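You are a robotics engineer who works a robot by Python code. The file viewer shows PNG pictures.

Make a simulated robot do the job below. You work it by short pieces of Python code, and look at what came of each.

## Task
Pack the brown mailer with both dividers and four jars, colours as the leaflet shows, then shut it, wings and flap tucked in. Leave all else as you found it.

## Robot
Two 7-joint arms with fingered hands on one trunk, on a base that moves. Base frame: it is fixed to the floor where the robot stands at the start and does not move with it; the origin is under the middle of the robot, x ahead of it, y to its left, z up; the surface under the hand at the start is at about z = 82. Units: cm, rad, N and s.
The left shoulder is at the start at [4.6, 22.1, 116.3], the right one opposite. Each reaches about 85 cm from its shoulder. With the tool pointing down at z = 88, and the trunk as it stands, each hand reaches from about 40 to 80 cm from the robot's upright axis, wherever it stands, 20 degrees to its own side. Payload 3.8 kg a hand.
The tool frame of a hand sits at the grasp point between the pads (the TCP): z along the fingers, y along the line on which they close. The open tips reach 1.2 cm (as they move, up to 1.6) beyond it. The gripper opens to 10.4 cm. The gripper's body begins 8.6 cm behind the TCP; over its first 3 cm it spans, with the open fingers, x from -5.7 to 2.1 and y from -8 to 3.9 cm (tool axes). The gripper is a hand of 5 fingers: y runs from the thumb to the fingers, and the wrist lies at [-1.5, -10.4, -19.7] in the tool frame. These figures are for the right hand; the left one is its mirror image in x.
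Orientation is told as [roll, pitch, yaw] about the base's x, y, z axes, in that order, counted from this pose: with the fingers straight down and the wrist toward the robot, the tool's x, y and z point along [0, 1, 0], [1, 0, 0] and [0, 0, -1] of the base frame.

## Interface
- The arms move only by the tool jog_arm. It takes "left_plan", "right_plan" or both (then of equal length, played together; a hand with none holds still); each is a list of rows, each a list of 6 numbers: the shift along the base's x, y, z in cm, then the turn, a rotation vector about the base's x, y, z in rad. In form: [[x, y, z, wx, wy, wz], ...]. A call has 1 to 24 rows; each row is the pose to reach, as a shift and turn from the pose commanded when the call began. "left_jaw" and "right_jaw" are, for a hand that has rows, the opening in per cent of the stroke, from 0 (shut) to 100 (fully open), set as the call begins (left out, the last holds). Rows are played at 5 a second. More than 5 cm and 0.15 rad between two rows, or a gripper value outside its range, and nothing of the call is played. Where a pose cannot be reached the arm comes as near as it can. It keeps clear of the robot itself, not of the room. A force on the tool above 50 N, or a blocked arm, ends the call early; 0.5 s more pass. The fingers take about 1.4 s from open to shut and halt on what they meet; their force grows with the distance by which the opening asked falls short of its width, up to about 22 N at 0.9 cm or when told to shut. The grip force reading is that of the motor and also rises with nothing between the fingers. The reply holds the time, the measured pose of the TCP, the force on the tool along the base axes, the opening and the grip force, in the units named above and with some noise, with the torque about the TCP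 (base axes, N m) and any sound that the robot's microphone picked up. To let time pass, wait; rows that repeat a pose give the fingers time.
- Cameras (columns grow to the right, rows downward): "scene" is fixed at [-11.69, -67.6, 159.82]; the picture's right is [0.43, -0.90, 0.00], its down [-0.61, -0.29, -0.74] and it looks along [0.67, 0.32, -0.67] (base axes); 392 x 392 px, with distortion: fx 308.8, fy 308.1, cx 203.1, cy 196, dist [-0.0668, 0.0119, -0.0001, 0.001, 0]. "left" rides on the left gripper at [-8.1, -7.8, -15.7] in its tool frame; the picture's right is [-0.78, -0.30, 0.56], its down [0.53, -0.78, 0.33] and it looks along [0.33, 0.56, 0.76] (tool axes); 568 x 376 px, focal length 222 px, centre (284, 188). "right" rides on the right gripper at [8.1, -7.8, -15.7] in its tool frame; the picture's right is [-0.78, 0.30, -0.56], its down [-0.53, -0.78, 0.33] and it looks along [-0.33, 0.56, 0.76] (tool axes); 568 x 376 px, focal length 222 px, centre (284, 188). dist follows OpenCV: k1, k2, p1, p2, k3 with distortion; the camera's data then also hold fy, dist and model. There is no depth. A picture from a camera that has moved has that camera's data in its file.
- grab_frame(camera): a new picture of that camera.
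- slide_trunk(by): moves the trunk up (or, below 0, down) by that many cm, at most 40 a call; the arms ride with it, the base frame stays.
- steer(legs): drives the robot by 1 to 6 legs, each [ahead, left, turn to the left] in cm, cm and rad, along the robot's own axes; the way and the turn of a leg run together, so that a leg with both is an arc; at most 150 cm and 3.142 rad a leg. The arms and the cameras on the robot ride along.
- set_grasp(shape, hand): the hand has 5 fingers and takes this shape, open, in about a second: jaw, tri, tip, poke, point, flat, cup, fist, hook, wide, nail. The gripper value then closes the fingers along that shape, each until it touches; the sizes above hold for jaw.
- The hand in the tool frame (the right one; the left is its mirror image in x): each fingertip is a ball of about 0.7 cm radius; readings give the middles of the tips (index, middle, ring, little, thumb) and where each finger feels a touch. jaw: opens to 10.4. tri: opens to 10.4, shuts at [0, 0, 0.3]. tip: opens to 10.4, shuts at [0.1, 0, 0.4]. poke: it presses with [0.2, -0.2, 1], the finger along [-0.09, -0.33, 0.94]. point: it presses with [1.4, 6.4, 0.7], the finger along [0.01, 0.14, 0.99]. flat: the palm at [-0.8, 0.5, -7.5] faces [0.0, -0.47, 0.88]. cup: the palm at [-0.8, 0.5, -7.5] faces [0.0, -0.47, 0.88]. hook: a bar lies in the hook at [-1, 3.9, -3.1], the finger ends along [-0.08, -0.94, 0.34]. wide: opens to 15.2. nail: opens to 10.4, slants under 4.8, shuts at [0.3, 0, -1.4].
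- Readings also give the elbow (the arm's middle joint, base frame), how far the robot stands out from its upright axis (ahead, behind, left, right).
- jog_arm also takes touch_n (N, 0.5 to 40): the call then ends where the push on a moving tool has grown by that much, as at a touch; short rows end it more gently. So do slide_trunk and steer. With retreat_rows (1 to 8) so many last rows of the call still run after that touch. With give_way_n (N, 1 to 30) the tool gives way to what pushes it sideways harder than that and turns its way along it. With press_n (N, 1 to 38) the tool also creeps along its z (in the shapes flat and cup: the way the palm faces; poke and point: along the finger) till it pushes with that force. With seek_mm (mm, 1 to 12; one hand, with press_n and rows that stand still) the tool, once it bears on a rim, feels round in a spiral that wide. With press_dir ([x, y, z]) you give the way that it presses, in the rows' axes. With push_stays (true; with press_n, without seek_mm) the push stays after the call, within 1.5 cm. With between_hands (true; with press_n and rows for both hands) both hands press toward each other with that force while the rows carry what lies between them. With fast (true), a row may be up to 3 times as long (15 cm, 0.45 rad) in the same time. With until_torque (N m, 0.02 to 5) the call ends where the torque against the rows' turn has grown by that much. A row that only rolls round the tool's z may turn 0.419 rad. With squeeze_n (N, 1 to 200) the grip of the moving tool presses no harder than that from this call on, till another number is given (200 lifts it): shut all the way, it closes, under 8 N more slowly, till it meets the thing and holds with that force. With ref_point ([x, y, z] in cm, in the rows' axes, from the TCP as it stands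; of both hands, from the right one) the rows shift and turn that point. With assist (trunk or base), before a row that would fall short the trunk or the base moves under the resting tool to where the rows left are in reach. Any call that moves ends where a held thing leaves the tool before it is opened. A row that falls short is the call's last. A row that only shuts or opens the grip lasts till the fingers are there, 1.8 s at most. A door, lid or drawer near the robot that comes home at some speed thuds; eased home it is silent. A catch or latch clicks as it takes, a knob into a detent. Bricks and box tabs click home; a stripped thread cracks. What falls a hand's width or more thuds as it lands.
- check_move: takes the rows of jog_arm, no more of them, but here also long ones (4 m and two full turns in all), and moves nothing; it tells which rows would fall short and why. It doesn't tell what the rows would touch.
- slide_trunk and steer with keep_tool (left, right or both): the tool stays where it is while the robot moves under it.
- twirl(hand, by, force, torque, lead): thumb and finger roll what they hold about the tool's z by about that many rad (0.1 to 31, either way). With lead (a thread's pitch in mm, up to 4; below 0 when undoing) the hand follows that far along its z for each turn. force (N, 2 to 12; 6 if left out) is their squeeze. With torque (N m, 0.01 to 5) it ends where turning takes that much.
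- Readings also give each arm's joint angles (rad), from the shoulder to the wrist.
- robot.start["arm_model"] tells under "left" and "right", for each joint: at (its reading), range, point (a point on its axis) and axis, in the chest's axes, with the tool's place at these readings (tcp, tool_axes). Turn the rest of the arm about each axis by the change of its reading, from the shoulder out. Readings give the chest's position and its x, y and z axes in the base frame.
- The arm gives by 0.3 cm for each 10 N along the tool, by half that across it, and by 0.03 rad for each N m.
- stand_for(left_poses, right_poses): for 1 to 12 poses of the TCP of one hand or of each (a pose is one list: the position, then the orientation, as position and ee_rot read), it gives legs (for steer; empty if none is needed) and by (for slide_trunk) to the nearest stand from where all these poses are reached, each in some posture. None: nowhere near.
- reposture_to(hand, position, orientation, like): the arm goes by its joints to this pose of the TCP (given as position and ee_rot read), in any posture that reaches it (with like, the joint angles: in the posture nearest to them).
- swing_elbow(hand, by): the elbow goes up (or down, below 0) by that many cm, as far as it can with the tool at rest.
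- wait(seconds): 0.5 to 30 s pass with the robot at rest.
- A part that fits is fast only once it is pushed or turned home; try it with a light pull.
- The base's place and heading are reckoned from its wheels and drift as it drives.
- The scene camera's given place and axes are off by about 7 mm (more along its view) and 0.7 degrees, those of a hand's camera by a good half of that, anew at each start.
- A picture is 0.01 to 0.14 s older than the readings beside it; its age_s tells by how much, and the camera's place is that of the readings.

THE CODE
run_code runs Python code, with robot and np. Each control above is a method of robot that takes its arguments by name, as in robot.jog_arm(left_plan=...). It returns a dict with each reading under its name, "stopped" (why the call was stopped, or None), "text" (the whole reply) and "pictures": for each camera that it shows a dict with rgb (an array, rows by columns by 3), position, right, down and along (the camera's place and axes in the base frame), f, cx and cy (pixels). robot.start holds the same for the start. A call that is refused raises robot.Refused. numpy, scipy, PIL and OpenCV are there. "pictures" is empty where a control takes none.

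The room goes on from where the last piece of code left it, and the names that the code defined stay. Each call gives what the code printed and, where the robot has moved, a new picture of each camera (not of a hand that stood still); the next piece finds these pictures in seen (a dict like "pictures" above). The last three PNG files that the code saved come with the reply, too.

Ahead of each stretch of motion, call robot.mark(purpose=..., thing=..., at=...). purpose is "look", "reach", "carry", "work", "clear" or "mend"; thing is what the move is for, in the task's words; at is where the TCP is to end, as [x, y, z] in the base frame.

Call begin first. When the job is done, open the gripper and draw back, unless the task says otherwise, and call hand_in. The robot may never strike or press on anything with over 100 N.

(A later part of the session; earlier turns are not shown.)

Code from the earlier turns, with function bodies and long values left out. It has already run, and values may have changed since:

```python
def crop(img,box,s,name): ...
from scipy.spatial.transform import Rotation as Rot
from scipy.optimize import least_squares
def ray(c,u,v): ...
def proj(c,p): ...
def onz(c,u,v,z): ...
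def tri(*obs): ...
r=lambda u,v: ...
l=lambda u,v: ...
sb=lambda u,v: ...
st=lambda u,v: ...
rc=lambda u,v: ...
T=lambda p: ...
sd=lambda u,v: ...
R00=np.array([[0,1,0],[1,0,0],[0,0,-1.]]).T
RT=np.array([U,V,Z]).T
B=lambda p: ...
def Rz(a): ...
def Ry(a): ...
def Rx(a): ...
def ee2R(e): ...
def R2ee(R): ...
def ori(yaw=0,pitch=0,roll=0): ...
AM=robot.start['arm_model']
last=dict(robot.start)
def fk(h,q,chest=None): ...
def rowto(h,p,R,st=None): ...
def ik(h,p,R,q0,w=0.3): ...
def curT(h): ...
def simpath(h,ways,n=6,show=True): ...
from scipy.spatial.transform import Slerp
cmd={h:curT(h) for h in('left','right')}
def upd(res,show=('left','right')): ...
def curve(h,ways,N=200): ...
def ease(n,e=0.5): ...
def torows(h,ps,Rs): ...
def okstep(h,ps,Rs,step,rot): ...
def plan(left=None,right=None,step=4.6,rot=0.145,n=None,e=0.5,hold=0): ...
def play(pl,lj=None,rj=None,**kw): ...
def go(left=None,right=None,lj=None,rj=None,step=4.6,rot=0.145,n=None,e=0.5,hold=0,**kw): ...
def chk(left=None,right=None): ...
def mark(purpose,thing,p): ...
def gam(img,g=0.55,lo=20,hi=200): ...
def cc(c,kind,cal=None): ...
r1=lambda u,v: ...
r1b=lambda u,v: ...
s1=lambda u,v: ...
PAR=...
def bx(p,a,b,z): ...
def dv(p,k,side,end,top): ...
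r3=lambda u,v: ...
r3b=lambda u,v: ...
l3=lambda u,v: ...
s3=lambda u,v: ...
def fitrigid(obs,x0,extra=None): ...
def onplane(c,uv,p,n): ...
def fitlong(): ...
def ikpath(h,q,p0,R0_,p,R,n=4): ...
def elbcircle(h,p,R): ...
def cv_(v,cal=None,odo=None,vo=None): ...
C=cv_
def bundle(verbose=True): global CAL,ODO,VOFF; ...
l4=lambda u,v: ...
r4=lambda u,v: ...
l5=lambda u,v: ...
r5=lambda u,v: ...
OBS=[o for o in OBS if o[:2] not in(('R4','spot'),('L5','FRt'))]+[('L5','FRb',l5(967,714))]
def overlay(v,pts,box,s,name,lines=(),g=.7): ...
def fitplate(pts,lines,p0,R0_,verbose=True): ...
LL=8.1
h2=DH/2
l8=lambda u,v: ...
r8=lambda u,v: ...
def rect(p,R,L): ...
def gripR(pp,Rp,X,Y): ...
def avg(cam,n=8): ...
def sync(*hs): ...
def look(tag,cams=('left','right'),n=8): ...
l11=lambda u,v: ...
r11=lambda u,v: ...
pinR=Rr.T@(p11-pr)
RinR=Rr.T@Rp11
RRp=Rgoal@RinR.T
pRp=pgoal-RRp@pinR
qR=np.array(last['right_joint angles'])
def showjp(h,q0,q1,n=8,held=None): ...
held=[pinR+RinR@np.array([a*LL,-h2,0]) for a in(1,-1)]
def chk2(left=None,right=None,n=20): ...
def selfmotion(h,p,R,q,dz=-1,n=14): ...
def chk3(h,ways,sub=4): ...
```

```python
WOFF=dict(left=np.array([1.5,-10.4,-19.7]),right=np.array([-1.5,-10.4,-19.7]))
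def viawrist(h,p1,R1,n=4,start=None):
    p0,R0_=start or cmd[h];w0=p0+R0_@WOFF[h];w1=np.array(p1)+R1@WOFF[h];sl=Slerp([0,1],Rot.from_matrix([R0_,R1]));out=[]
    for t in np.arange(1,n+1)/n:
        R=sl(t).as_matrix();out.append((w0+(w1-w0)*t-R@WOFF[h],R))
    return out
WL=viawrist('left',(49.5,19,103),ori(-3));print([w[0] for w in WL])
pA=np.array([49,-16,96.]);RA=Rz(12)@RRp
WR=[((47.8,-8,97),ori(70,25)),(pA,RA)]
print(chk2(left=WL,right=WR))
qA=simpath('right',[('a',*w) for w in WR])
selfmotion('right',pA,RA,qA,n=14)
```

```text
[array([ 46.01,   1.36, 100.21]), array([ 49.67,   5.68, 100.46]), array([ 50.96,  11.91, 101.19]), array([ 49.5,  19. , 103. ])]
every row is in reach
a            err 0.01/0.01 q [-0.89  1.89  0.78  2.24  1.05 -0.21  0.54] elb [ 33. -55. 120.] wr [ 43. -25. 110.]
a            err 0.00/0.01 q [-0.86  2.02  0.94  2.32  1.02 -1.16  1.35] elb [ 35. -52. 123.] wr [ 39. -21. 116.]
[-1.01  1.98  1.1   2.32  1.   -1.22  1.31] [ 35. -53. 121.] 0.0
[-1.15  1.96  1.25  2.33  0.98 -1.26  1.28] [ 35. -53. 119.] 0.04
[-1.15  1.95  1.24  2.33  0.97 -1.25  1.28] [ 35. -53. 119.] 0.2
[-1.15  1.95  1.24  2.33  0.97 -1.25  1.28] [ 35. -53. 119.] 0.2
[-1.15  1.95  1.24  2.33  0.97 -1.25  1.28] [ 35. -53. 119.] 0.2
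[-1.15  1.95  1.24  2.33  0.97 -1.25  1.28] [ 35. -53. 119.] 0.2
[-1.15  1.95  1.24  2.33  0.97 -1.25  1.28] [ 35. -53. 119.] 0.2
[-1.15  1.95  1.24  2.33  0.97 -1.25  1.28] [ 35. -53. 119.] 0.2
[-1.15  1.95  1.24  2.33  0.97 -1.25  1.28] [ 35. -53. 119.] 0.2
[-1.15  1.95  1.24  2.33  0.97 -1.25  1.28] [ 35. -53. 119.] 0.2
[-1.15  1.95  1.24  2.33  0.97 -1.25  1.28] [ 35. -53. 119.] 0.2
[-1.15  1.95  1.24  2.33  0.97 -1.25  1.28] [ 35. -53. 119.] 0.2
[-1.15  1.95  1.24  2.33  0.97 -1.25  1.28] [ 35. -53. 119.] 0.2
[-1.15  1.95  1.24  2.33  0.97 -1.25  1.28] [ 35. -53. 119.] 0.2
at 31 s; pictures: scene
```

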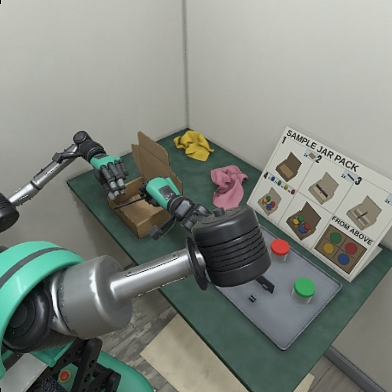

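```python
for tgt,Rt in[(np.array([48,-12,98]),RA),(np.array([48.5,-2,96]),RRp),(np.array([46,-5,98]),RA)]:
  for seed in([1.3,1.0,-1.3,2.3,0.8,-1.5,1.3],):
    q1,e=ik('right',tgt,Rt,np.array(seed));print(tgt,q1,e);showjp('right',qA,q1,6,held)
```

```text
[ 48 -12  98] [ 1.41  1.02 -1.22  2.28  0.89 -1.56  1.2 ] 0.0009917857131524618
0.00 [ 49. -16.  96.] [-2. -0. 21.] elb [ 35. -52. 123.] [array([47., -6., 94.]), array([ 50., -22.,  94.])]
0.17 [ 53.2 -25.   97.7] [-5. -3.  8.] elb [ 30. -57. 123.] [array([ 53., -15.,  95.]), array([ 53., -31.,  96.])]
0.33 [ 54.1 -30.   97.5] [-2. -2. -1.] elb [ 27. -59. 119.] [array([ 56., -20.,  95.]), array([ 53., -36.,  95.])]
0.50 [ 53.4 -29.5  96.1] [ 3.  1. -4.] elb [ 27. -60. 115.] [array([ 55., -19.,  95.]), array([ 52., -35.,  94.])]
0.67 [ 52.1 -24.5  95.3] [6. 3. 1.] elb [ 29. -58. 111.] [array([ 53., -14.,  95.]), array([ 51., -30.,  93.])]
0.83 [ 50.2 -17.6  96.2] [ 6.  3. 10.] elb [ 33. -54. 110.] [array([50., -7., 95.]), array([ 50., -23.,  93.])]
1.00 [ 48. -12.  98.] [-2. -0. 21.] elb [ 38. -49. 112.] [array([46., -2., 96.]), array([ 49., -18.,  96.])]
[48.5 -2.  96. ] [ 1.44  0.58 -1.33  1.97  0.75 -1.75  1.46] 0.003529384456829713
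0.00 [ 49. -16.  96.] [-2. -0. 21.] elb [ 35. -52. 123.] [array([47., -6., 94.]), array([ 50., -22.,  94.])]
0.17 [ 55.2 -27.8  97.2] [-2. -3. -0.] elb [ 29. -58. 121.] [array([ 57., -18.,  95.]), array([ 54., -34.,  95.])]
0.33 [ 56.2 -33.4  94.9] [  4.   1. -15.] elb [ 27. -60. 115.] [array([ 60., -24.,  94.]), array([ 53., -39.,  92.])]
0.50 [ 55.5 -30.3  91.2] [  9.   9. -19.] elb [ 27. -58. 108.] [array([ 60., -21.,  91.]), array([ 52., -35.,  88.])]
0.67 [ 54.  -20.6  90. ] [ 12.  14. -13.] elb [ 32. -53. 104.] [array([ 58., -11.,  90.]), array([ 51., -25.,  87.])]
0.83 [51.3 -9.7 92.2] [ 9. 11. -2.] elb [ 37. -45. 105.] [array([53.,  0., 92.]), array([ 49., -15.,  89.])]
1.00 [48.5 -2.  96. ] [-2. -0.  9.] elb [ 41. -37. 110.] [array([48.,  8., 94.]), array([48., -8., 94.])]
[46 -5 98] [ 1.45  0.74 -1.28  2.17  0.83 -1.67  1.31] 0.002165183446916757
0.00 [ 49. -16.  96.] [-2. -0. 21.] elb [ 35. -52. 123.] [array([47., -6., 94.]), array([ 50., -22.,  94.])]
0.17 [ 54.  -26.3  97.5] [-3. -3.  4.] elb [ 30. -57. 122.] [array([ 55., -16.,  95.]), array([ 53., -32.,  95.])]
0.33 [ 54.8 -31.2  96.3] [ 2. -0. -7.] elb [ 27. -60. 117.] [array([ 57., -21.,  95.]), array([ 53., -37.,  94.])]
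0.50 [ 53.9 -28.7  94. ] [  8.   5. -10.] elb [ 27. -59. 111.] [array([ 57., -19.,  93.]), array([ 51., -34.,  91.])]
0.67 [ 52.1 -20.8  93.4] [11.  8. -3.] elb [ 31. -55. 107.] [array([ 54., -11.,  94.]), array([ 50., -26.,  90.])]
0.83 [ 49.2 -11.6  95.3] [9. 6. 9.] elb [ 36. -49. 107.] [array([49., -1., 95.]), array([ 48., -17.,  92.])]
1.00 [46. -5. 98.] [-2. -0. 21.] elb [ 41. -42. 111.] [array([44.,  5., 96.]), array([ 47., -11.,  96.])]
at 31 s; pictures: none, as the robot has not moved
```

```python
pA=np.array([48,-15,98.]);RA=Rz(15)@RRp
WR=[((47.8,-8,97.5),ori(70,25)),(pA,RA)]
print(chk2(left=WL,right=WR))
mark('mend','long divider',pA)
go(left=WL,right=WR,lj=26);print(last['right_fingertips'],last['right_finger_gap'])
qA=np.array(last['right_joint angles'])
pB=np.array([46.5,-3,98.]);RBp=Rz(6)@RRp
q1,e=ik('right',pB,RBp,np.array([1.3,.8,-1.2,2.2,0.8,-1.6,1.3]));print(q1,e);showjp('right',qA,q1,8,held)
```

```text
every row is in reach
left p [ 49.63  18.81 103.17] eul [ 0.2  0.  -3.1] F [-0.03  0.32  0.4 ] tq [0.01, -0.01, 0.01] gap 2.64 grip 0.0 elb [ 12.  28. 106.] q [1.222, 0.557, -0.716, 1.628, 0.948, -1.513, 0.257]
right p [ 47.99 -15.09  97.9 ] eul [-2.2 -0.7 24.4] F [ 0.52 -0.21 -0.9 ] tq [0.01, -0.02, 0.0] gap 0.0 grip 6.4 elb [ 34. -53. 124.] q [-0.78, 2.039, 0.927, 2.344, 1.091, -1.147, 1.312]
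  | right_touch: [[0.89, 0.23, 0.46], [-0.8, -0.03, 0.42], -, -, [-0.15, -0.26, 0.44]]
  | left joints allow a turn about the tool's z of: [1.571, -2.443]
  | right joints allow a turn about the tool's z of: [1.745, -3.142]
  | stops so far: 1
[[0.94, 0.72, 0.45], [-0.79, 0.48, 0.34], [-2.52, -0.36, -6.63], [-3.73, -0.59, -6.99], [0.01, -0.78, 0.32]] 0.0
[ 1.4   0.62 -1.23  2.07  0.77 -1.78  1.36] 0.0017938257776001906
0.00 [ 48.  -15.1  97.9] [-2. -1. 24.] elb [ 34. -52. 124.] [array([45., -5., 96.]), array([ 49., -21.,  96.])]
0.12 [ 53.1 -23.6  99.2] [-3. -3.  9.] elb [ 31. -56. 123.] [array([ 53., -14.,  97.]), array([ 53., -30.,  97.])]
0.25 [ 55.  -29.7  98.7] [ 0. -2. -4.] elb [ 28. -59. 119.] [array([ 57., -20.,  97.]), array([ 53., -35.,  96.])]
0.38 [ 55.2 -31.6  96.5] [  5.   2. -11.] elb [ 27. -60. 114.] [array([ 58., -22.,  96.]), array([ 53., -37.,  94.])]
0.50 [ 54.6 -29.   94.1] [  9.   7. -13.] elb [ 28. -59. 109.] [array([ 58., -19.,  94.]), array([ 52., -34.,  91.])]
0.62 [ 53.5 -23.   93. ] [11. 10. -9.] elb [ 30. -55. 106.] [array([ 56., -13.,  93.]), array([ 51., -28.,  90.])]
0.75 [ 51.7 -15.5  93.6] [11. 10. -2.] elb [ 34. -50. 104.] [array([53., -5., 94.]), array([ 50., -21.,  90.])]
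0.88 [49.1 -8.3 95.5] [7. 7. 7.] elb [ 38. -44. 106.] [array([49.,  2., 95.]), array([ 48., -14.,  93.])]
1.00 [46.5 -3.  98. ] [-2. -0. 15.] elb [ 41. -38. 110.] [array([45.,  7., 96.]), array([47., -9., 96.])]
at 34 s; pictures: scene, right, left
```

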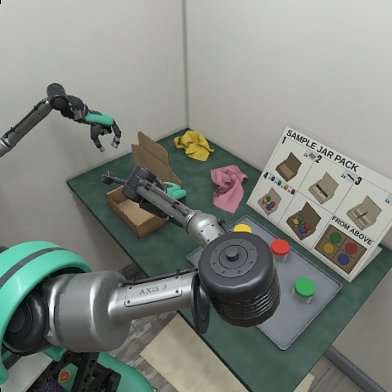

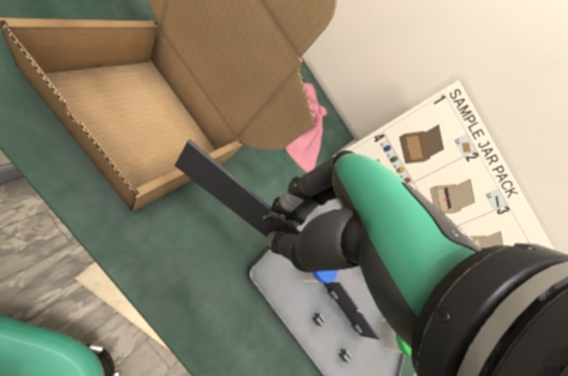

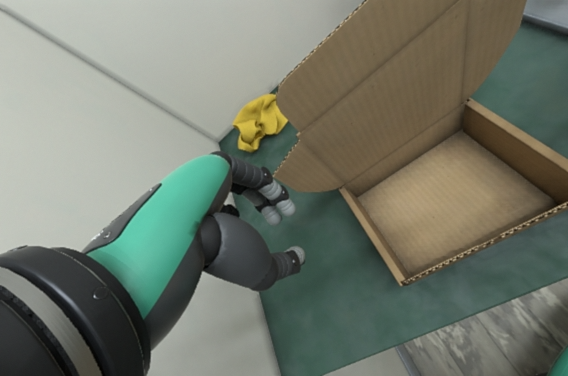

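```python
look('12')
pB=np.array([46.5,-5,98.5]);RBp=Rz(6)@RRp
q1,e=ik('right',pB,RBp,np.array([1.35,.75,-1.2,2.2,0.8,-1.6,1.3]));print(q1,e);showjp('right',qA,q1,8,held)
mark('mend','long divider',pB)
try:
    upd(robot.reposture_to(hand='right',position=[float(x) for x in B(pB)],orientation=[float(x) for x in R2ee(RT@RBp)],like=[float(x) for x in q1]),('right',))
except robot.Refused as ex: print('refused',ex)
sync();print(last['right_fingertips'])
overlay('L12',[],(320,70,568,310),5,'a.png')
overlay('R12',[],(0,0,320,260),4,'b.png')
```

```text
[ 1.41  0.69 -1.22  2.13  0.8  -1.77  1.36] 0.0011740926282526334
0.00 [ 48.  -15.1  97.9] [-2. -1. 24.] elb [ 34. -52. 124.] [array([45., -5., 96.]), array([ 49., -21.,  96.])]
0.12 [ 52.8 -23.3  99.2] [-3. -3.  9.] elb [ 31. -56. 123.] [array([ 52., -13.,  97.]), array([ 53., -29.,  97.])]
0.25 [ 54.6 -29.2  98.9] [-0. -2. -2.] elb [ 28. -59. 120.] [array([ 56., -19.,  97.]), array([ 53., -35.,  97.])]
0.38 [ 54.7 -31.1  97.1] [  4.   1. -10.] elb [ 27. -60. 115.] [array([ 58., -21.,  96.]), array([ 52., -37.,  94.])]
0.50 [ 54.1 -29.   95. ] [  8.   6. -11.] elb [ 27. -59. 110.] [array([ 57., -19.,  95.]), array([ 51., -34.,  92.])]
0.62 [ 53.  -23.5  94. ] [11.  9. -8.] elb [ 30. -56. 107.] [array([ 56., -14.,  94.]), array([ 50., -29.,  91.])]
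0.75 [ 51.3 -16.6  94.5] [11.  9. -1.] elb [ 34. -51. 105.] [array([53., -6., 94.]), array([ 49., -22.,  91.])]
0.88 [ 48.9 -10.   96.3] [7. 6. 7.] elb [ 38. -46. 106.] [array([49.,  0., 96.]), array([ 48., -16.,  93.])]
1.00 [46.5 -5.  98.5] [-2. -0. 15.] elb [ 41. -40. 110.] [array([45.,  5., 96.]), array([ 47., -11.,  96.])]
refused it found no way there; nothing moved
[[0.94, 0.72, 0.45], [-0.79, 0.48, 0.34], [-2.52, -0.36, -6.63], [-3.73, -0.59, -6.99], [0.01, -0.78, 0.32]]
at 34 s; pictures: scene, a.png, b.png
```

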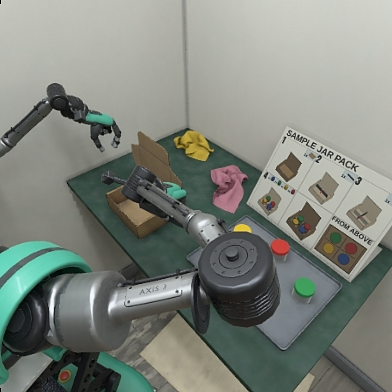

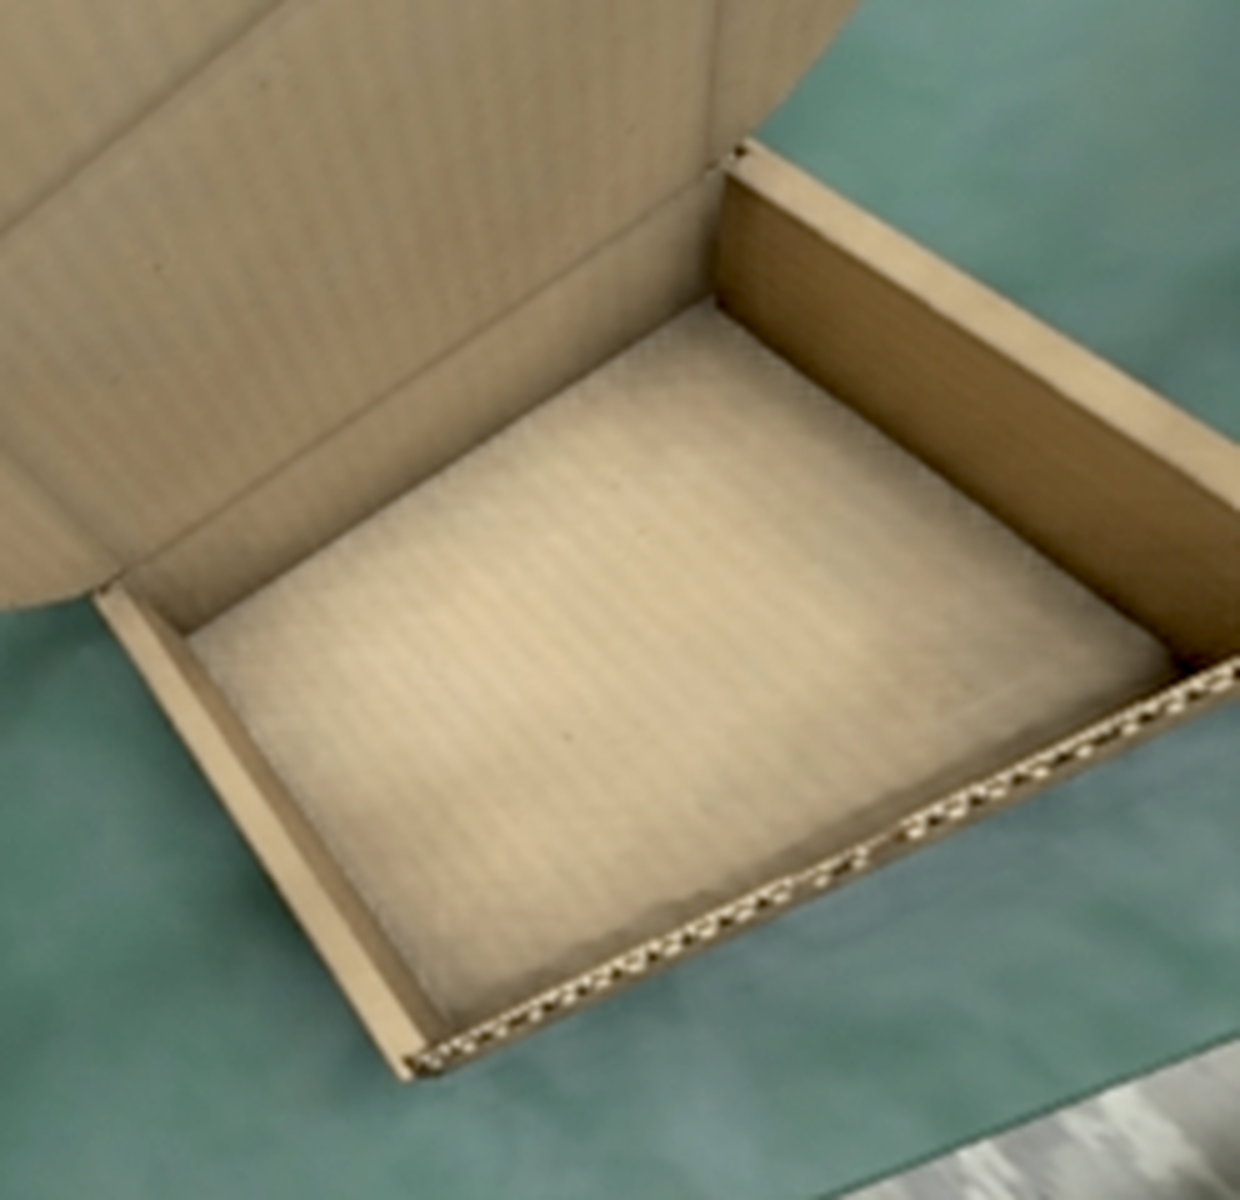

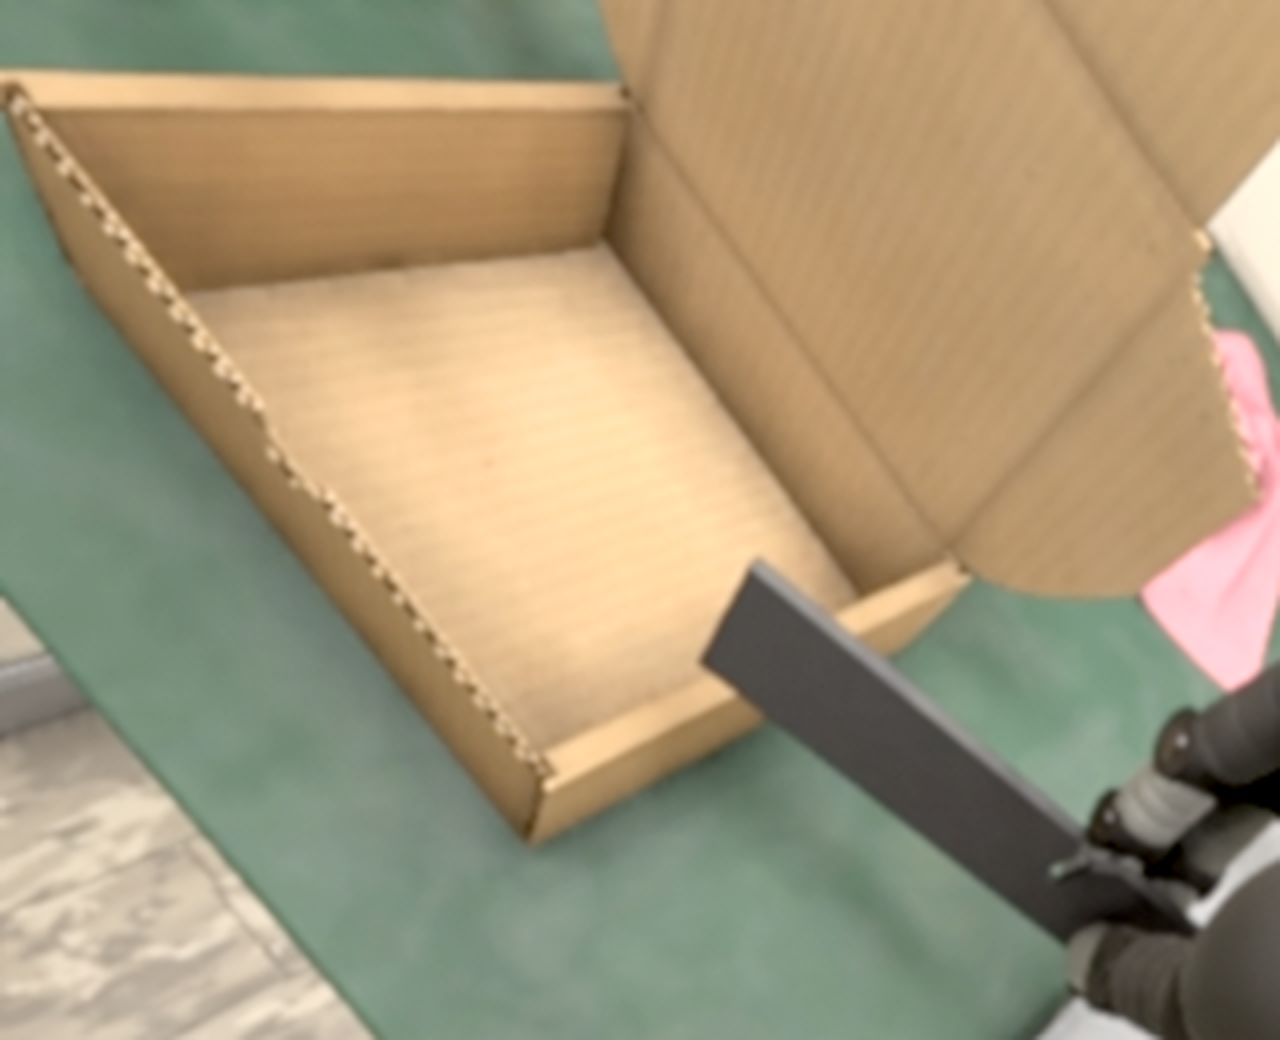

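```python
for pB,RBp,seed in[(np.array([48,-11,98.5]),Rz(12)@RRp,[1.4,1.0,-1.2,2.28,.9,-1.55,1.2]),(np.array([50,-16,98.5]),Rz(12)@RRp,[1.3,1.15,-1.1,2.25,.9,-1.45,1.1])]:
    q1,e=ik('right',pB,RBp,np.array(seed));print(q1,e);showjp('right',qA,q1,6,held)
    mark('mend','long divider',pB)
    try:
        upd(robot.reposture_to(hand='right',position=[float(x) for x in B(pB)],orientation=[float(x) for x in R2ee(RT@RBp)],like=[float(x) for x in q1]),('right',));break
    except robot.Refused as ex: print('refused',ex)
sync();print(last['right_fingertips'])
```

```text
[ 1.41  0.97 -1.21  2.26  0.89 -1.59  1.2 ] 0.00034490902724199513
0.00 [ 48.  -15.1  97.9] [-2. -1. 24.] elb [ 34. -52. 124.] [array([45., -5., 96.]), array([ 49., -21.,  96.])]
0.17 [ 52.7 -24.2  99.4] [-4. -3. 10.] elb [ 30. -57. 123.] [array([ 52., -14.,  97.]), array([ 53., -30.,  97.])]
0.33 [ 53.9 -29.3  98.9] [-1. -2. -0.] elb [ 27. -60. 119.] [array([ 55., -19.,  97.]), array([ 53., -35.,  97.])]
0.50 [ 53.4 -28.8  97.2] [ 4.  1. -3.] elb [ 27. -60. 114.] [array([ 55., -19.,  96.]), array([ 52., -34.,  95.])]
0.67 [ 52.2 -23.7  96.2] [7. 4. 1.] elb [ 30. -57. 110.] [array([ 53., -13.,  96.]), array([ 51., -29.,  93.])]
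0.83 [ 50.2 -16.8  96.8] [ 6.  3. 11.] elb [ 34. -53. 109.] [array([50., -6., 96.]), array([ 50., -23.,  94.])]
1.00 [ 48.  -11.   98.5] [-2. -0. 21.] elb [ 38. -48. 112.] [array([46., -1., 96.]), array([ 49., -17.,  96.])]
refused it found no way there; nothing moved
[ 1.31  1.15 -1.1   2.29  0.94 -1.49  1.08] 0.00028461949053733477
0.00 [ 48.  -15.1  97.9] [-2. -1. 24.] elb [ 34. -52. 124.] [array([45., -5., 96.]), array([ 49., -21.,  96.])]
0.17 [ 52.3 -23.3  99.5] [-5. -3. 13.] elb [ 30. -56. 124.] [array([ 51., -13.,  97.]), array([ 53., -29.,  98.])]
0.33 [ 53.7 -28.6  99.6] [-4. -3.  4.] elb [ 27. -59. 121.] [array([ 54., -19.,  97.]), array([ 53., -35.,  98.])]
0.50 [ 53.6 -29.6  98.5] [ 0. -1.  1.] elb [ 27. -60. 117.] [array([ 55., -19.,  97.]), array([ 52., -35.,  96.])]
0.67 [ 52.8 -26.6  97.4] [3. 1. 4.] elb [ 28. -59. 113.] [array([ 53., -16.,  96.]), array([ 52., -32.,  95.])]
0.83 [ 51.6 -21.3  97.4] [ 3.  1. 12.] elb [ 31. -56. 111.] [array([ 51., -11.,  96.]), array([ 51., -27.,  95.])]
1.00 [ 50.  -16.   98.5] [-2. -0. 21.] elb [ 35. -52. 112.] [array([48., -6., 96.]), array([ 51., -22.,  96.])]
refused it found no way there; nothing moved
[[0.94, 0.72, 0.45], [-0.79, 0.48, 0.34], [-2.52, -0.36, -6.63], [-3.73, -0.59, -6.99], [0.01, -0.78, 0.32]]
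at 34 s; pictures: scene
```

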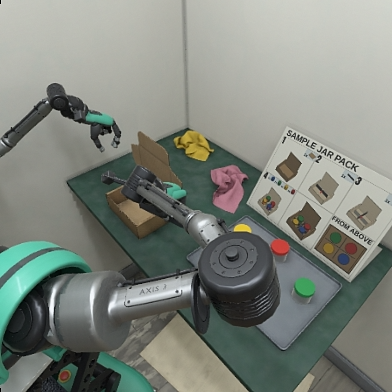

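```python
for p_,yw in[((52,-24,97),12),((52,-28,97),12),((53,-26,95),20),((54,-30,97),5)]:
    R_=Rz(yw)@RRp;print('---',p_,yw)
    q_=simpath('right',[('a',p_,R_)]);selfmotion('right',np.array(p_,float),R_,q_,n=8)
```

```text
--- (52, -24, 97) 12
a            err 0.00/0.00 q [-0.73  1.69  0.86  2.32  1.07 -1.14  1.  ] elb [ 29. -59. 118.] wr [ 42. -29. 117.]
[-1.15  1.66  1.29  2.32  1.05 -1.18  0.97] [ 29. -59. 117.] 0.06
[-1.15  1.65  1.29  2.32  1.05 -1.18  0.97] [ 29. -59. 117.] 0.21
[-1.15  1.65  1.29  2.32  1.05 -1.18  0.97] [ 29. -59. 117.] 0.22
[-1.15  1.65  1.29  2.32  1.05 -1.18  0.97] [ 29. -59. 117.] 0.22
[-1.15  1.65  1.29  2.32  1.05 -1.18  0.97] [ 29. -59. 117.] 0.22
[-1.15  1.65  1.29  2.32  1.05 -1.18  0.97] [ 29. -59. 117.] 0.22
[-1.15  1.65  1.29  2.32  1.05 -1.18  0.97] [ 29. -59. 117.] 0.22
[-1.15  1.65  1.29  2.32  1.05 -1.18  0.97] [ 29. -59. 117.] 0.22
--- (52, -28, 97) 12
a            err 0.00/0.00 q [-0.72  1.5   0.88  2.33  1.07 -1.18  0.82] elb [ 25. -61. 115.] wr [ 42. -33. 117.]
[-0.27  1.44  0.45  2.33  1.05 -1.24  0.79] [ 25. -61. 113.] 0.0
[-0.1   1.38  0.31  2.33  1.02 -1.29  0.75] [ 25. -60. 111.] 0.0
[-0.01  1.31  0.24  2.33  0.99 -1.35  0.71] [ 25. -60. 109.] 0.0
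[ 0.04  1.24  0.21  2.33  0.96 -1.4   0.68] [ 25. -59. 107.] 0.0
[ 0.09  1.16  0.2   2.33  0.93 -1.46  0.63] [ 25. -58. 105.] 0.0
[ 0.12  1.08  0.19  2.33  0.89 -1.52  0.59] [ 25. -57. 103.] 0.0
[ 0.15  1.    0.19  2.33  0.85 -1.58  0.54] [ 25. -56. 101.] 0.0
[ 0.18  0.91  0.19  2.33  0.8  -1.64  0.49] [ 25. -54.  99.] 0.0
--- (53, -26, 95) 20
a            err 0.00/0.00 q [-0.76  1.58  0.83  2.27  1.1  -1.03  0.72] elb [ 27. -60. 116.] wr [ 44. -32. 115.]
[ 0.21  1.51 -0.11  2.27  1.08 -1.08  0.69] [ 27. -60. 114.] 0.0
[ 0.16  1.44 -0.03  2.27  1.05 -1.14  0.65] [ 27. -60. 112.] 0.0
[ 0.15  1.36 -0.    2.27  1.03 -1.2   0.62] [ 27. -59. 110.] 0.0
[ 0.15  1.29  0.02  2.27  1.   -1.25  0.58] [ 26. -59. 108.] 0.0
[ 0.16  1.21  0.04  2.27  0.97 -1.31  0.54] [ 26. -58. 106.] 0.0
[ 0.17  1.14  0.06  2.27  0.94 -1.37  0.5 ] [ 26. -57. 104.] 0.0
[ 0.18  1.06  0.08  2.27  0.9  -1.43  0.46] [ 26. -56. 102.] 0.0
[ 0.2   0.97  0.09  2.27  0.86 -1.48  0.41] [ 26. -55. 100.] 0.0
--- (54, -30, 97) 5
a            err 0.00/0.00 q [-0.72  1.51  0.88  2.28  1.04 -1.21  0.89] elb [ 26. -61. 115.] wr [ 44. -33. 117.]
[-0.24  1.45  0.42  2.28  1.02 -1.27  0.85] [ 26. -60. 113.] 0.0
[-0.07  1.38  0.29  2.28  0.99 -1.32  0.82] [ 26. -60. 111.] 0.0
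[ 0.01  1.31  0.23  2.28  0.96 -1.38  0.78] [ 26. -60. 109.] 0.0
[ 0.06  1.24  0.2   2.28  0.92 -1.43  0.74] [ 26. -59. 107.] 0.0
[ 0.11  1.16  0.19  2.28  0.89 -1.49  0.7 ] [ 26. -58. 105.] 0.0
[ 0.14  1.09  0.19  2.28  0.85 -1.54  0.65] [ 26. -57. 103.] 0.0
[ 0.17  1.    0.19  2.28  0.8  -1.6   0.6 ] [ 26. -56. 101.] 0.0
[ 0.2   0.91  0.19  2.28  0.75 -1.65  0.54] [ 26. -54.  99.] 0.0
at 34 s; pictures: none, as the robot has not moved
```

```python
pA=np.array([53,-28,96.]);RA=Rz(14)@RRp
mark('mend','long divider',pA)
go(right=[(pA,RA)],step=3.5)
q_=np.array(last['right_joint angles']);selfmotion('right',pA,RA,q_,n=8)
```

```text
right p [ 53.01 -28.21  96.17] eul [-1.8 -0.1 23.3] F [ 0.25  0.43 -0.4 ] tq [-0.01, -0.01, -0.01] gap 0.0 grip 5.9 elb [ 26. -61. 115.] q [-0.665, 1.511, 0.796, 2.286, 1.087, -1.124, 0.761]
  | right_touch: [[1.05, 0.18, 0.4], [-0.79, -0.01, 0.4], -, -, [-0.07, -0.23, 0.42]]
  | right joints allow a turn about the tool's z of: [2.269, -3.665]
  | stops so far: 1
[-0.21  1.45  0.36  2.29  1.05 -1.18  0.74] [ 26. -60. 113.] 0.0
[-0.07  1.38  0.24  2.29  1.02 -1.24  0.7 ] [ 26. -60. 111.] 0.0
[ 0.    1.31  0.2   2.29  1.   -1.29  0.66] [ 26. -60. 109.] 0.0
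[ 0.05  1.24  0.18  2.29  0.97 -1.35  0.63] [ 25. -59. 107.] 0.0
[ 0.09  1.16  0.17  2.29  0.93 -1.4   0.58] [ 25. -58. 105.] 0.0
[ 0.12  1.09  0.17  2.29  0.9  -1.46  0.54] [ 25. -57. 103.] 0.0
[ 0.15  1.    0.17  2.29  0.86 -1.52  0.49] [ 25. -56. 101.] 0.0
[ 0.17  0.92  0.18  2.29  0.81 -1.58  0.44] [ 25. -54.  99.] 0.0
at 36 s; pictures: scene, right
```

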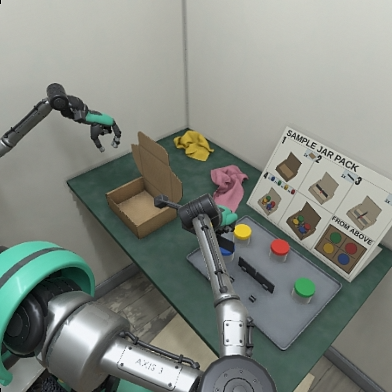

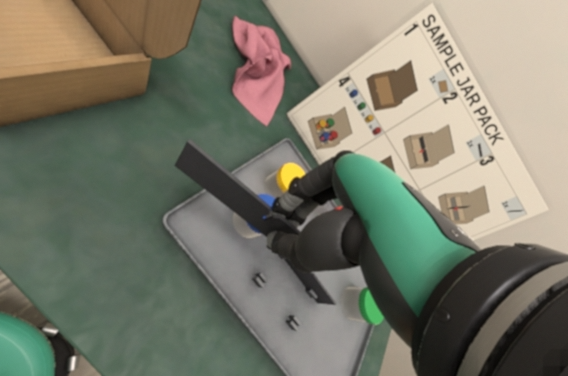

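```python
upd(robot.swing_elbow(hand='right',by=-9),('right',));sync()
WR=[((50.5,-10,95),RRp),(pRp+[0,-.5,8.5],RRp),(pRp+[0,0,7.2],RRp)]
t=chk3('right',WR+[(pRp,RRp)]);print(t);simpath('right',[('a',*w) for w in WR+[(pRp,RRp)]])
if t.startswith('every'):
    mark('carry','long divider',pRp)
    go(right=WR,step=4,e=.8);print(last['right_fingertips'])
    look('13');pr,Rr=curT('right');p13=pr+Rr@pinR;Rp13=Rr@RinR
    overlay('R13',[],(60,100,360,330),4.2,'a.png',rect(p13,Rp13,LL))
    overlay('L13',[],(320,70,568,310),5,'b.png',rect(p13,Rp13,LL))
```

```text
right p [ 53.19 -28.03  96.15] eul [-2.  -0.3 23.2] F [-0.52  0.21  0.  ] tq [-0.02, -0.01, 0.02] gap 0.0 grip 5.9 elb [ 25. -59. 106.] q [0.068, 1.216, 0.175, 2.286, 0.965, -1.368, 0.607]
  | right_touch: [[0.95, 0.23, 0.34], [-0.74, -0.02, 0.43], -, -, [-0.13, -0.25, 0.39]]
  | stops so far: 1
every row is in reach
a            err 0.00/0.01 q [ 0.82  0.58 -0.68  2.13  0.37 -1.9   0.99] elb [ 35. -40.  98.] wr [ 40. -12. 115.]
a            err 0.00/0.00 q [ 0.99  0.24 -0.88  1.75  0.22 -1.85  1.06] elb [ 36. -30.  99.] wr [ 41.  -0. 113.]
a            err 0.00/0.00 q [ 0.98  0.23 -0.9   1.73  0.21 -1.82  1.07] elb [ 35. -29.  99.] wr [ 41.   0. 111.]
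a            err 0.00/0.00 q [ 0.88  0.26 -0.96  1.66  0.15 -1.66  1.12] elb [ 34. -31.  96.] wr [ 41.   0. 104.]
right p [50.76  2.97 91.8 ] eul [-1.9 -0.4  9.1] F [ 0.32  0.03 -0.1 ] tq [-0.02, 0.02, 0.02] gap 0.0 grip 5.7 elb [ 36. -30.  99.] q [1.012, 0.255, -0.937, 1.723, 0.251, -1.81, 1.108]
  | right_touch: [[1.04, 0.14, 0.37], [-0.82, -0.03, 0.39], -, -, [-0.1, -0.23, 0.28]]
  | right joints allow a turn about the tool's z of: [0.349, -2.793]
  | stops so far: 1
[[0.94, 0.72, 0.45], [-0.78, 0.45, 0.41], [-2.52, -0.36, -6.63], [-3.73, -0.59, -6.99], [0.01, -0.78, 0.32]]
at 41 s; pictures: scene, right, a.png, b.png
```

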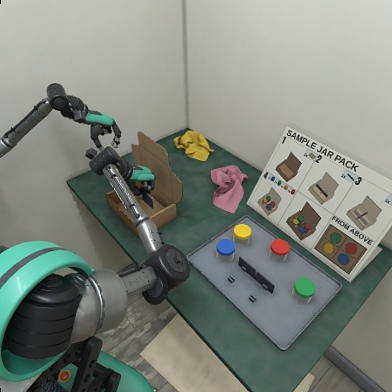

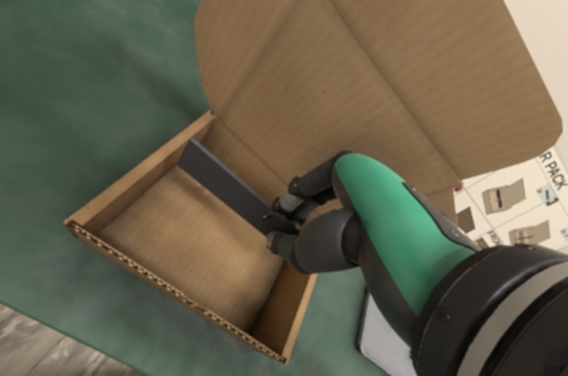

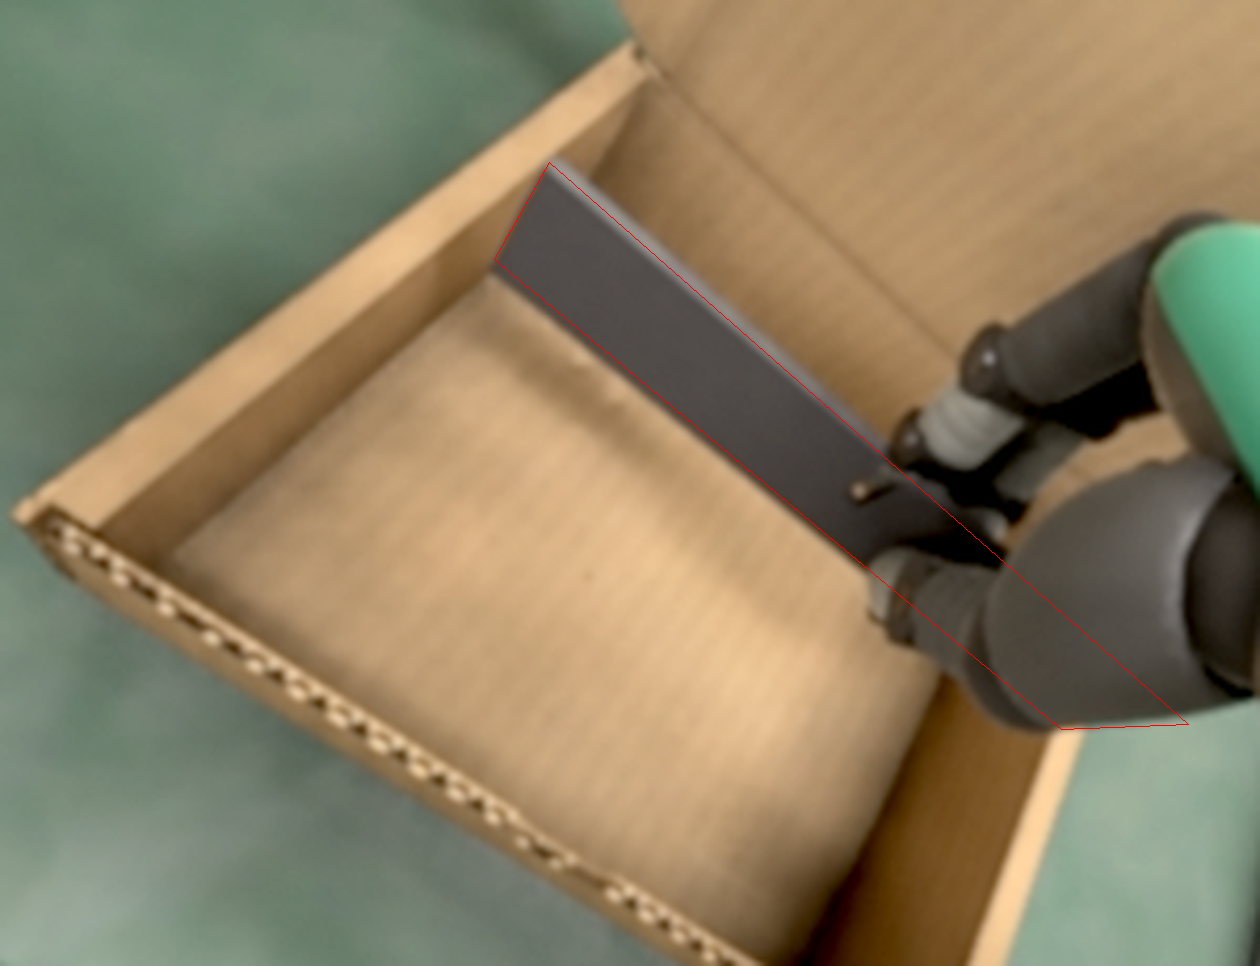

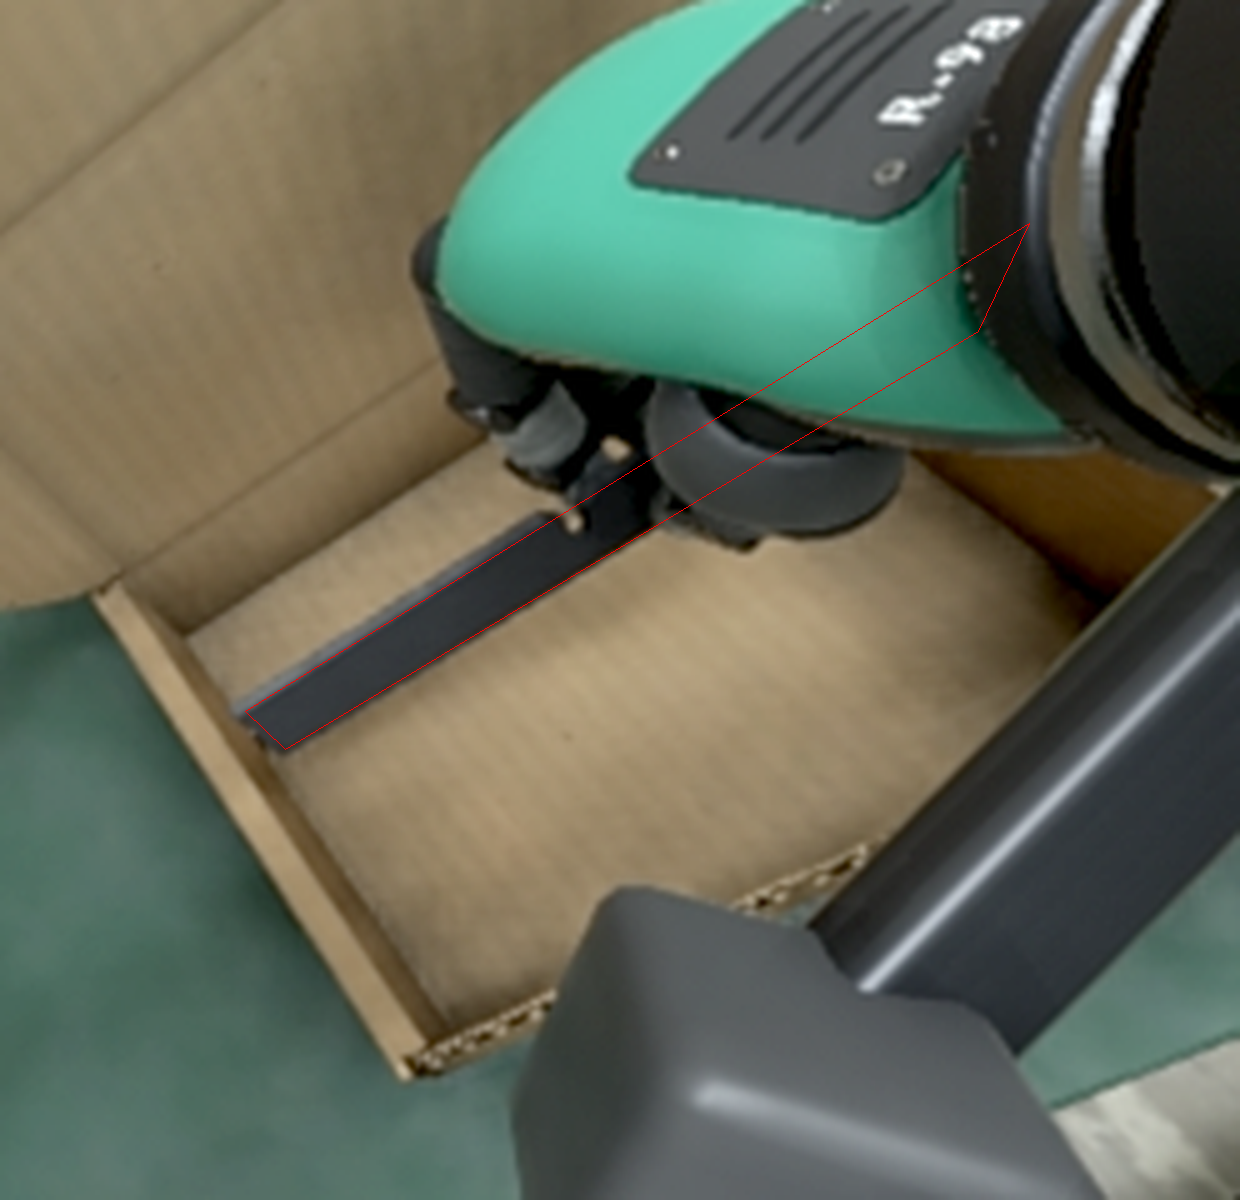

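```python
l12=lambda u,v:(320+u/5,70+v/5);r12=lambda u,v:(u/4,v/4);r13=lambda u,v:(60+u/4.2,100+v/4.2)
OBS+=[('L12','BLt',l12(91,595)),('L12','FLt',l12(403,1083)),('L12','BLf',l12(185,637)),('L12','BRf',l12(714,297)),('L12','BRt',l12(750,136)),('L12','spot',l12(568,737)),
('R12','BLf',r12(605,242)),('R12','spot',r12(487,463)),('R12','FRt',r12(546,790)),('R12','FRb',r12(531,847)),('R12','BRt',r12(972,579)),('R12','BLt',r12(626,85)),('R12','lidTR',r12(1213,238)),('R12','wR1',r12(1262,497)),
('R13','spot',r13(588,575)),('R13','BLt',r13(632,38)),('R13','FLt',r13(10,513)),
('L13','spot',l12(568,737)),('L13','BLt',l12(91,595)),('L13','FLt',l12(403,1083)),('L13','BLf',l12(185,637)),
('R13','d13a',r13(546,170)),('L13','d13a',l12(240,717)),('R13','d13b',r13(488,268)),('L13','d13b',l12(283,757)),('R13','d13c',r13(557,153)),('L13','d13c',l12(232,706))]
bundle()
p13,Rp13=fitplate([('R13',(LL,h2,-.15),r13(546,170)),('L13',(LL,h2,-.15),l12(240,717)),('R13',(LL,-h2,-.15),r13(488,268)),('L13',(LL,-h2,-.15),l12(283,757)),('R13',(LL,h2,.15),r13(557,153)),('L13',(LL,h2,.15),l12(232,706))],
 [('R13',(LL,-h2,-.15),(-LL,-h2,-.15),r13(862,568)),('R13',(LL,h2,-.15),(-LL,h2,-.15),r13(880,463)),('R13',(LL,h2,.15),(-LL,h2,.15),r13(888,444)),('L13',(LL,-h2,-.15),(-LL,-h2,-.15),l12(650,532)),('L13',(LL,h2,.15),(-LL,h2,.15),l12(538,510)),('L13',(LL,h2,-.15),(-LL,h2,-.15),l12(545,522))],p13,Rp13)
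print(p13,Rp13)
zt=PAR['zt']+PAR['H']
print('front wall top inner',[onz(C('L12'),*l12(*p),zt-.3) for p in[(560,980),(1100,722)]],[onz(C('R13'),*r13(*p),zt-.3) for p in[(200,608),(700,920)]])
print('side inner',[onz(C('L12'),*l12(*p),zt) for p in[(121,590),(432,1037),(730,175),(1240,512)]],[onz(C('R13'),*r13(*p),zt) for p in[(100,531),(640,82)]])
print('floor edges',[onz(C('L12'),*l12(*p),82.4) for p in[(185,637),(714,297),(1180,665),(452,1020)]])
print('slot',[Rp13.T@(onplane(C('L13'),l12(*p),p13-.15*Rp13[:,2],Rp13[:,2])-p13) for p in [(575,527)]],[Rp13.T@(onplane(C('R13'),r13(*p),p13-.15*Rp13[:,2],Rp13[:,2])-p13) for p in [(852,497)]])
```

```text
rms 0.36113064753730684 [(('R0', 'BRb'), array([-1.3,  1.1])), (('R5', 'wR2'), array([-1.4,  0.5])), (('R12', 'lidTR'), array([-0. ,  2.1]))]
odo [-0.16  0.15 -0.15]
{'scene': (array([-0.69,  0.1 ,  1.45]), array([-0.03,  0.06, -0.14])), 'right': (array([ 0.05, -0.21,  0.04]), array([-0.07,  0.09,  0.21])), 'left': (array([ 0.04, -0.33, -0.01]), array([-0.  ,  0.23, -0.03]))}
{'bu': 50.6, 'bv': 5.07, 'ba': -0.06, 'hw': 9.97, 'hd': 7.53, 'zt': 82.05, 'H': 6.18, 'wt': 1.1, 'ft': 0.5, 'lu': 54.34, 'lv': -38.72, 'll': 8.12, 'su': 59.84, 'sv': -38.81, 'sl': 6.38, 'dz0': 81.99, 'dh': 3.81, 'dt': 0.29, 'da': -0.12}
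{'A': array([52.97,  4.1 , 82.36]), 'Bc': array([55.16,  0.88, 82.91]), 'Cc': array([40.66, -2.77, 89.97]), 'D': array([42.88, -6.04, 90.64]), 'd13a': array([50.64, 13.08, 93.04]), 'd13b': array([50.53, 13.09, 89.16]), 'd13c': array([50.82, 13.1 , 93.37]), 'lidTR': array([ 58.25,  -3.55, 102.62]), 'ptip': array([ 74.17, -16.45,  81.98]), 'spot': array([49.12,  6.87, 82.07]), 'tBL': array([ 76.  , -20.57,  82.82]), 'tFL': array([ 49.61, -20.62,  82.7 ]), 'wL1': array([ 57.85,  19.11, 100.11]), 'wR1': array([ 58.16,  -8.98, 100.02]), 'wR2': array([57.85, -9.04, 94.71]), 'ytip': array([87.82, 13.31, 81.51])}
res [-0.1 -0.5 -0.1 -0.   0.1 -0.3 -0.1  0.1  0.   1.3  0.   0.1 -0.3  1.2 -0.3  0.1 -0.1 -0.1] sd [0.05 0.02 0.1  0.45 0.43 0.28]
[50.79  4.99 91.2 ] [[-0.01  0.03  1.  ]
 [ 1.    0.    0.01]
 [-0.    1.   -0.03]]
front wall top inner [array([43.58, 11.01, 87.93]), array([43.49,  0.25, 87.93])] [array([43.39, 12.29, 87.93]), array([43.5 ,  2.01, 87.93])]
side inner [array([57.6 , 14.27, 88.23]), array([43.66, 13.99, 88.23]), array([57.54, -3.93, 88.23]), array([45.54, -3.91, 88.23])] [array([43.5 , 14.06, 88.23]), array([57.36, 14.13, 88.23])]
floor edges [array([57.8 , 13.96, 82.4 ]), array([57.61, -3.93, 82.4 ]), array([44.16, -3.57, 82.4 ]), array([44.22, 13.86, 82.4 ])]
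slot [array([ 0.14,  0.8 , -0.15])] [array([ 0.01,  0.17, -0.15])]
at 41 s; pictures: none, as the robot has not moved
```

```python
pr,Rr=curT('right');pinR=Rr.T@(p13-pr);RinR=Rr.T@Rp13
Rgoal=np.array([[0,1,0],[0,0,1],[1,0,0.]]).T;pgoal=np.array([50.85,5.07,82.4+h2])
RRp=Rgoal@RinR.T;pRp=pgoal-RRp@pinR;print(pRp,np.degrees(Rot.from_matrix(RRp@R00.T).as_euler('xyz')))
sync('right');mark('carry','long divider',pRp)
go(right=[(pRp+[0,0,5],RRp),(pRp+[0,0,.7],RRp)],step=1.8)
go(right=[(pRp+[0,0,-.35],RRp)],n=6,e=0,touch_n=1.5);print(last['right_fingertips'])
look('14');pr,Rr=curT('right');p14=pr+Rr@pinR;Rp14=Rr@RinR;print(p14,Rp14)
overlay('R14',[],(60,70,360,300),4.2,'a.png',rect(p14,Rp14,LL))
overlay('L14',[],(350,120,510,280),7,'b.png',rect(p14,Rp14,LL))
```

```text
[50.79  3.05 84.9 ] [-2.1  -2.29  8.6 ]
right p [50.74  2.93 85.48] eul [-2.2 -2.1  8.4] F [-0.33  0.51  1.3 ] tq [0.02, 0.01, -0.01] gap 0.0 grip 6.2 elb [ 34. -31.  97.] q [0.925, 0.281, -1.016, 1.682, 0.166, -1.679, 1.18]
  | right_touch: [[1.0, 0.21, 0.32], [-0.77, -0.06, 0.36], -, -, [-0.04, -0.26, 0.29]]
  | right joints allow a turn about the tool's z of: [0.873, -2.793]
  | stops so far: 1
right p [50.75  3.19 84.44] eul [-2.2 -2.1  8.5] F [-0.75  0.22 -0.8 ] tq [0.0, 0.04, 0.01] gap 0.0 grip 5.6 elb [ 34. -31.  97.] q [0.913, 0.281, -1.023, 1.667, 0.154, -1.656, 1.185]
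  | right_touch: [[0.99, 0.23, 0.33], [-0.8, 0.01, 0.38], -, -, [-0.08, -0.17, 0.24]]
  | right joints allow a turn about the tool's z of: [0.698, -2.793]
  | stops so far: 1
[[0.94, 0.72, 0.45], [-0.78, 0.45, 0.41], [-2.52, -0.36, -6.63], [-3.73, -0.59, -6.99], [0.01, -0.78, 0.32]]
[50.81  5.2  83.84] [[ 0.  0.  1.]
 [ 1.  0. -0.]
 [-0.  1. -0.]]
at 44 s; pictures: scene, right, a.png, b.png
```

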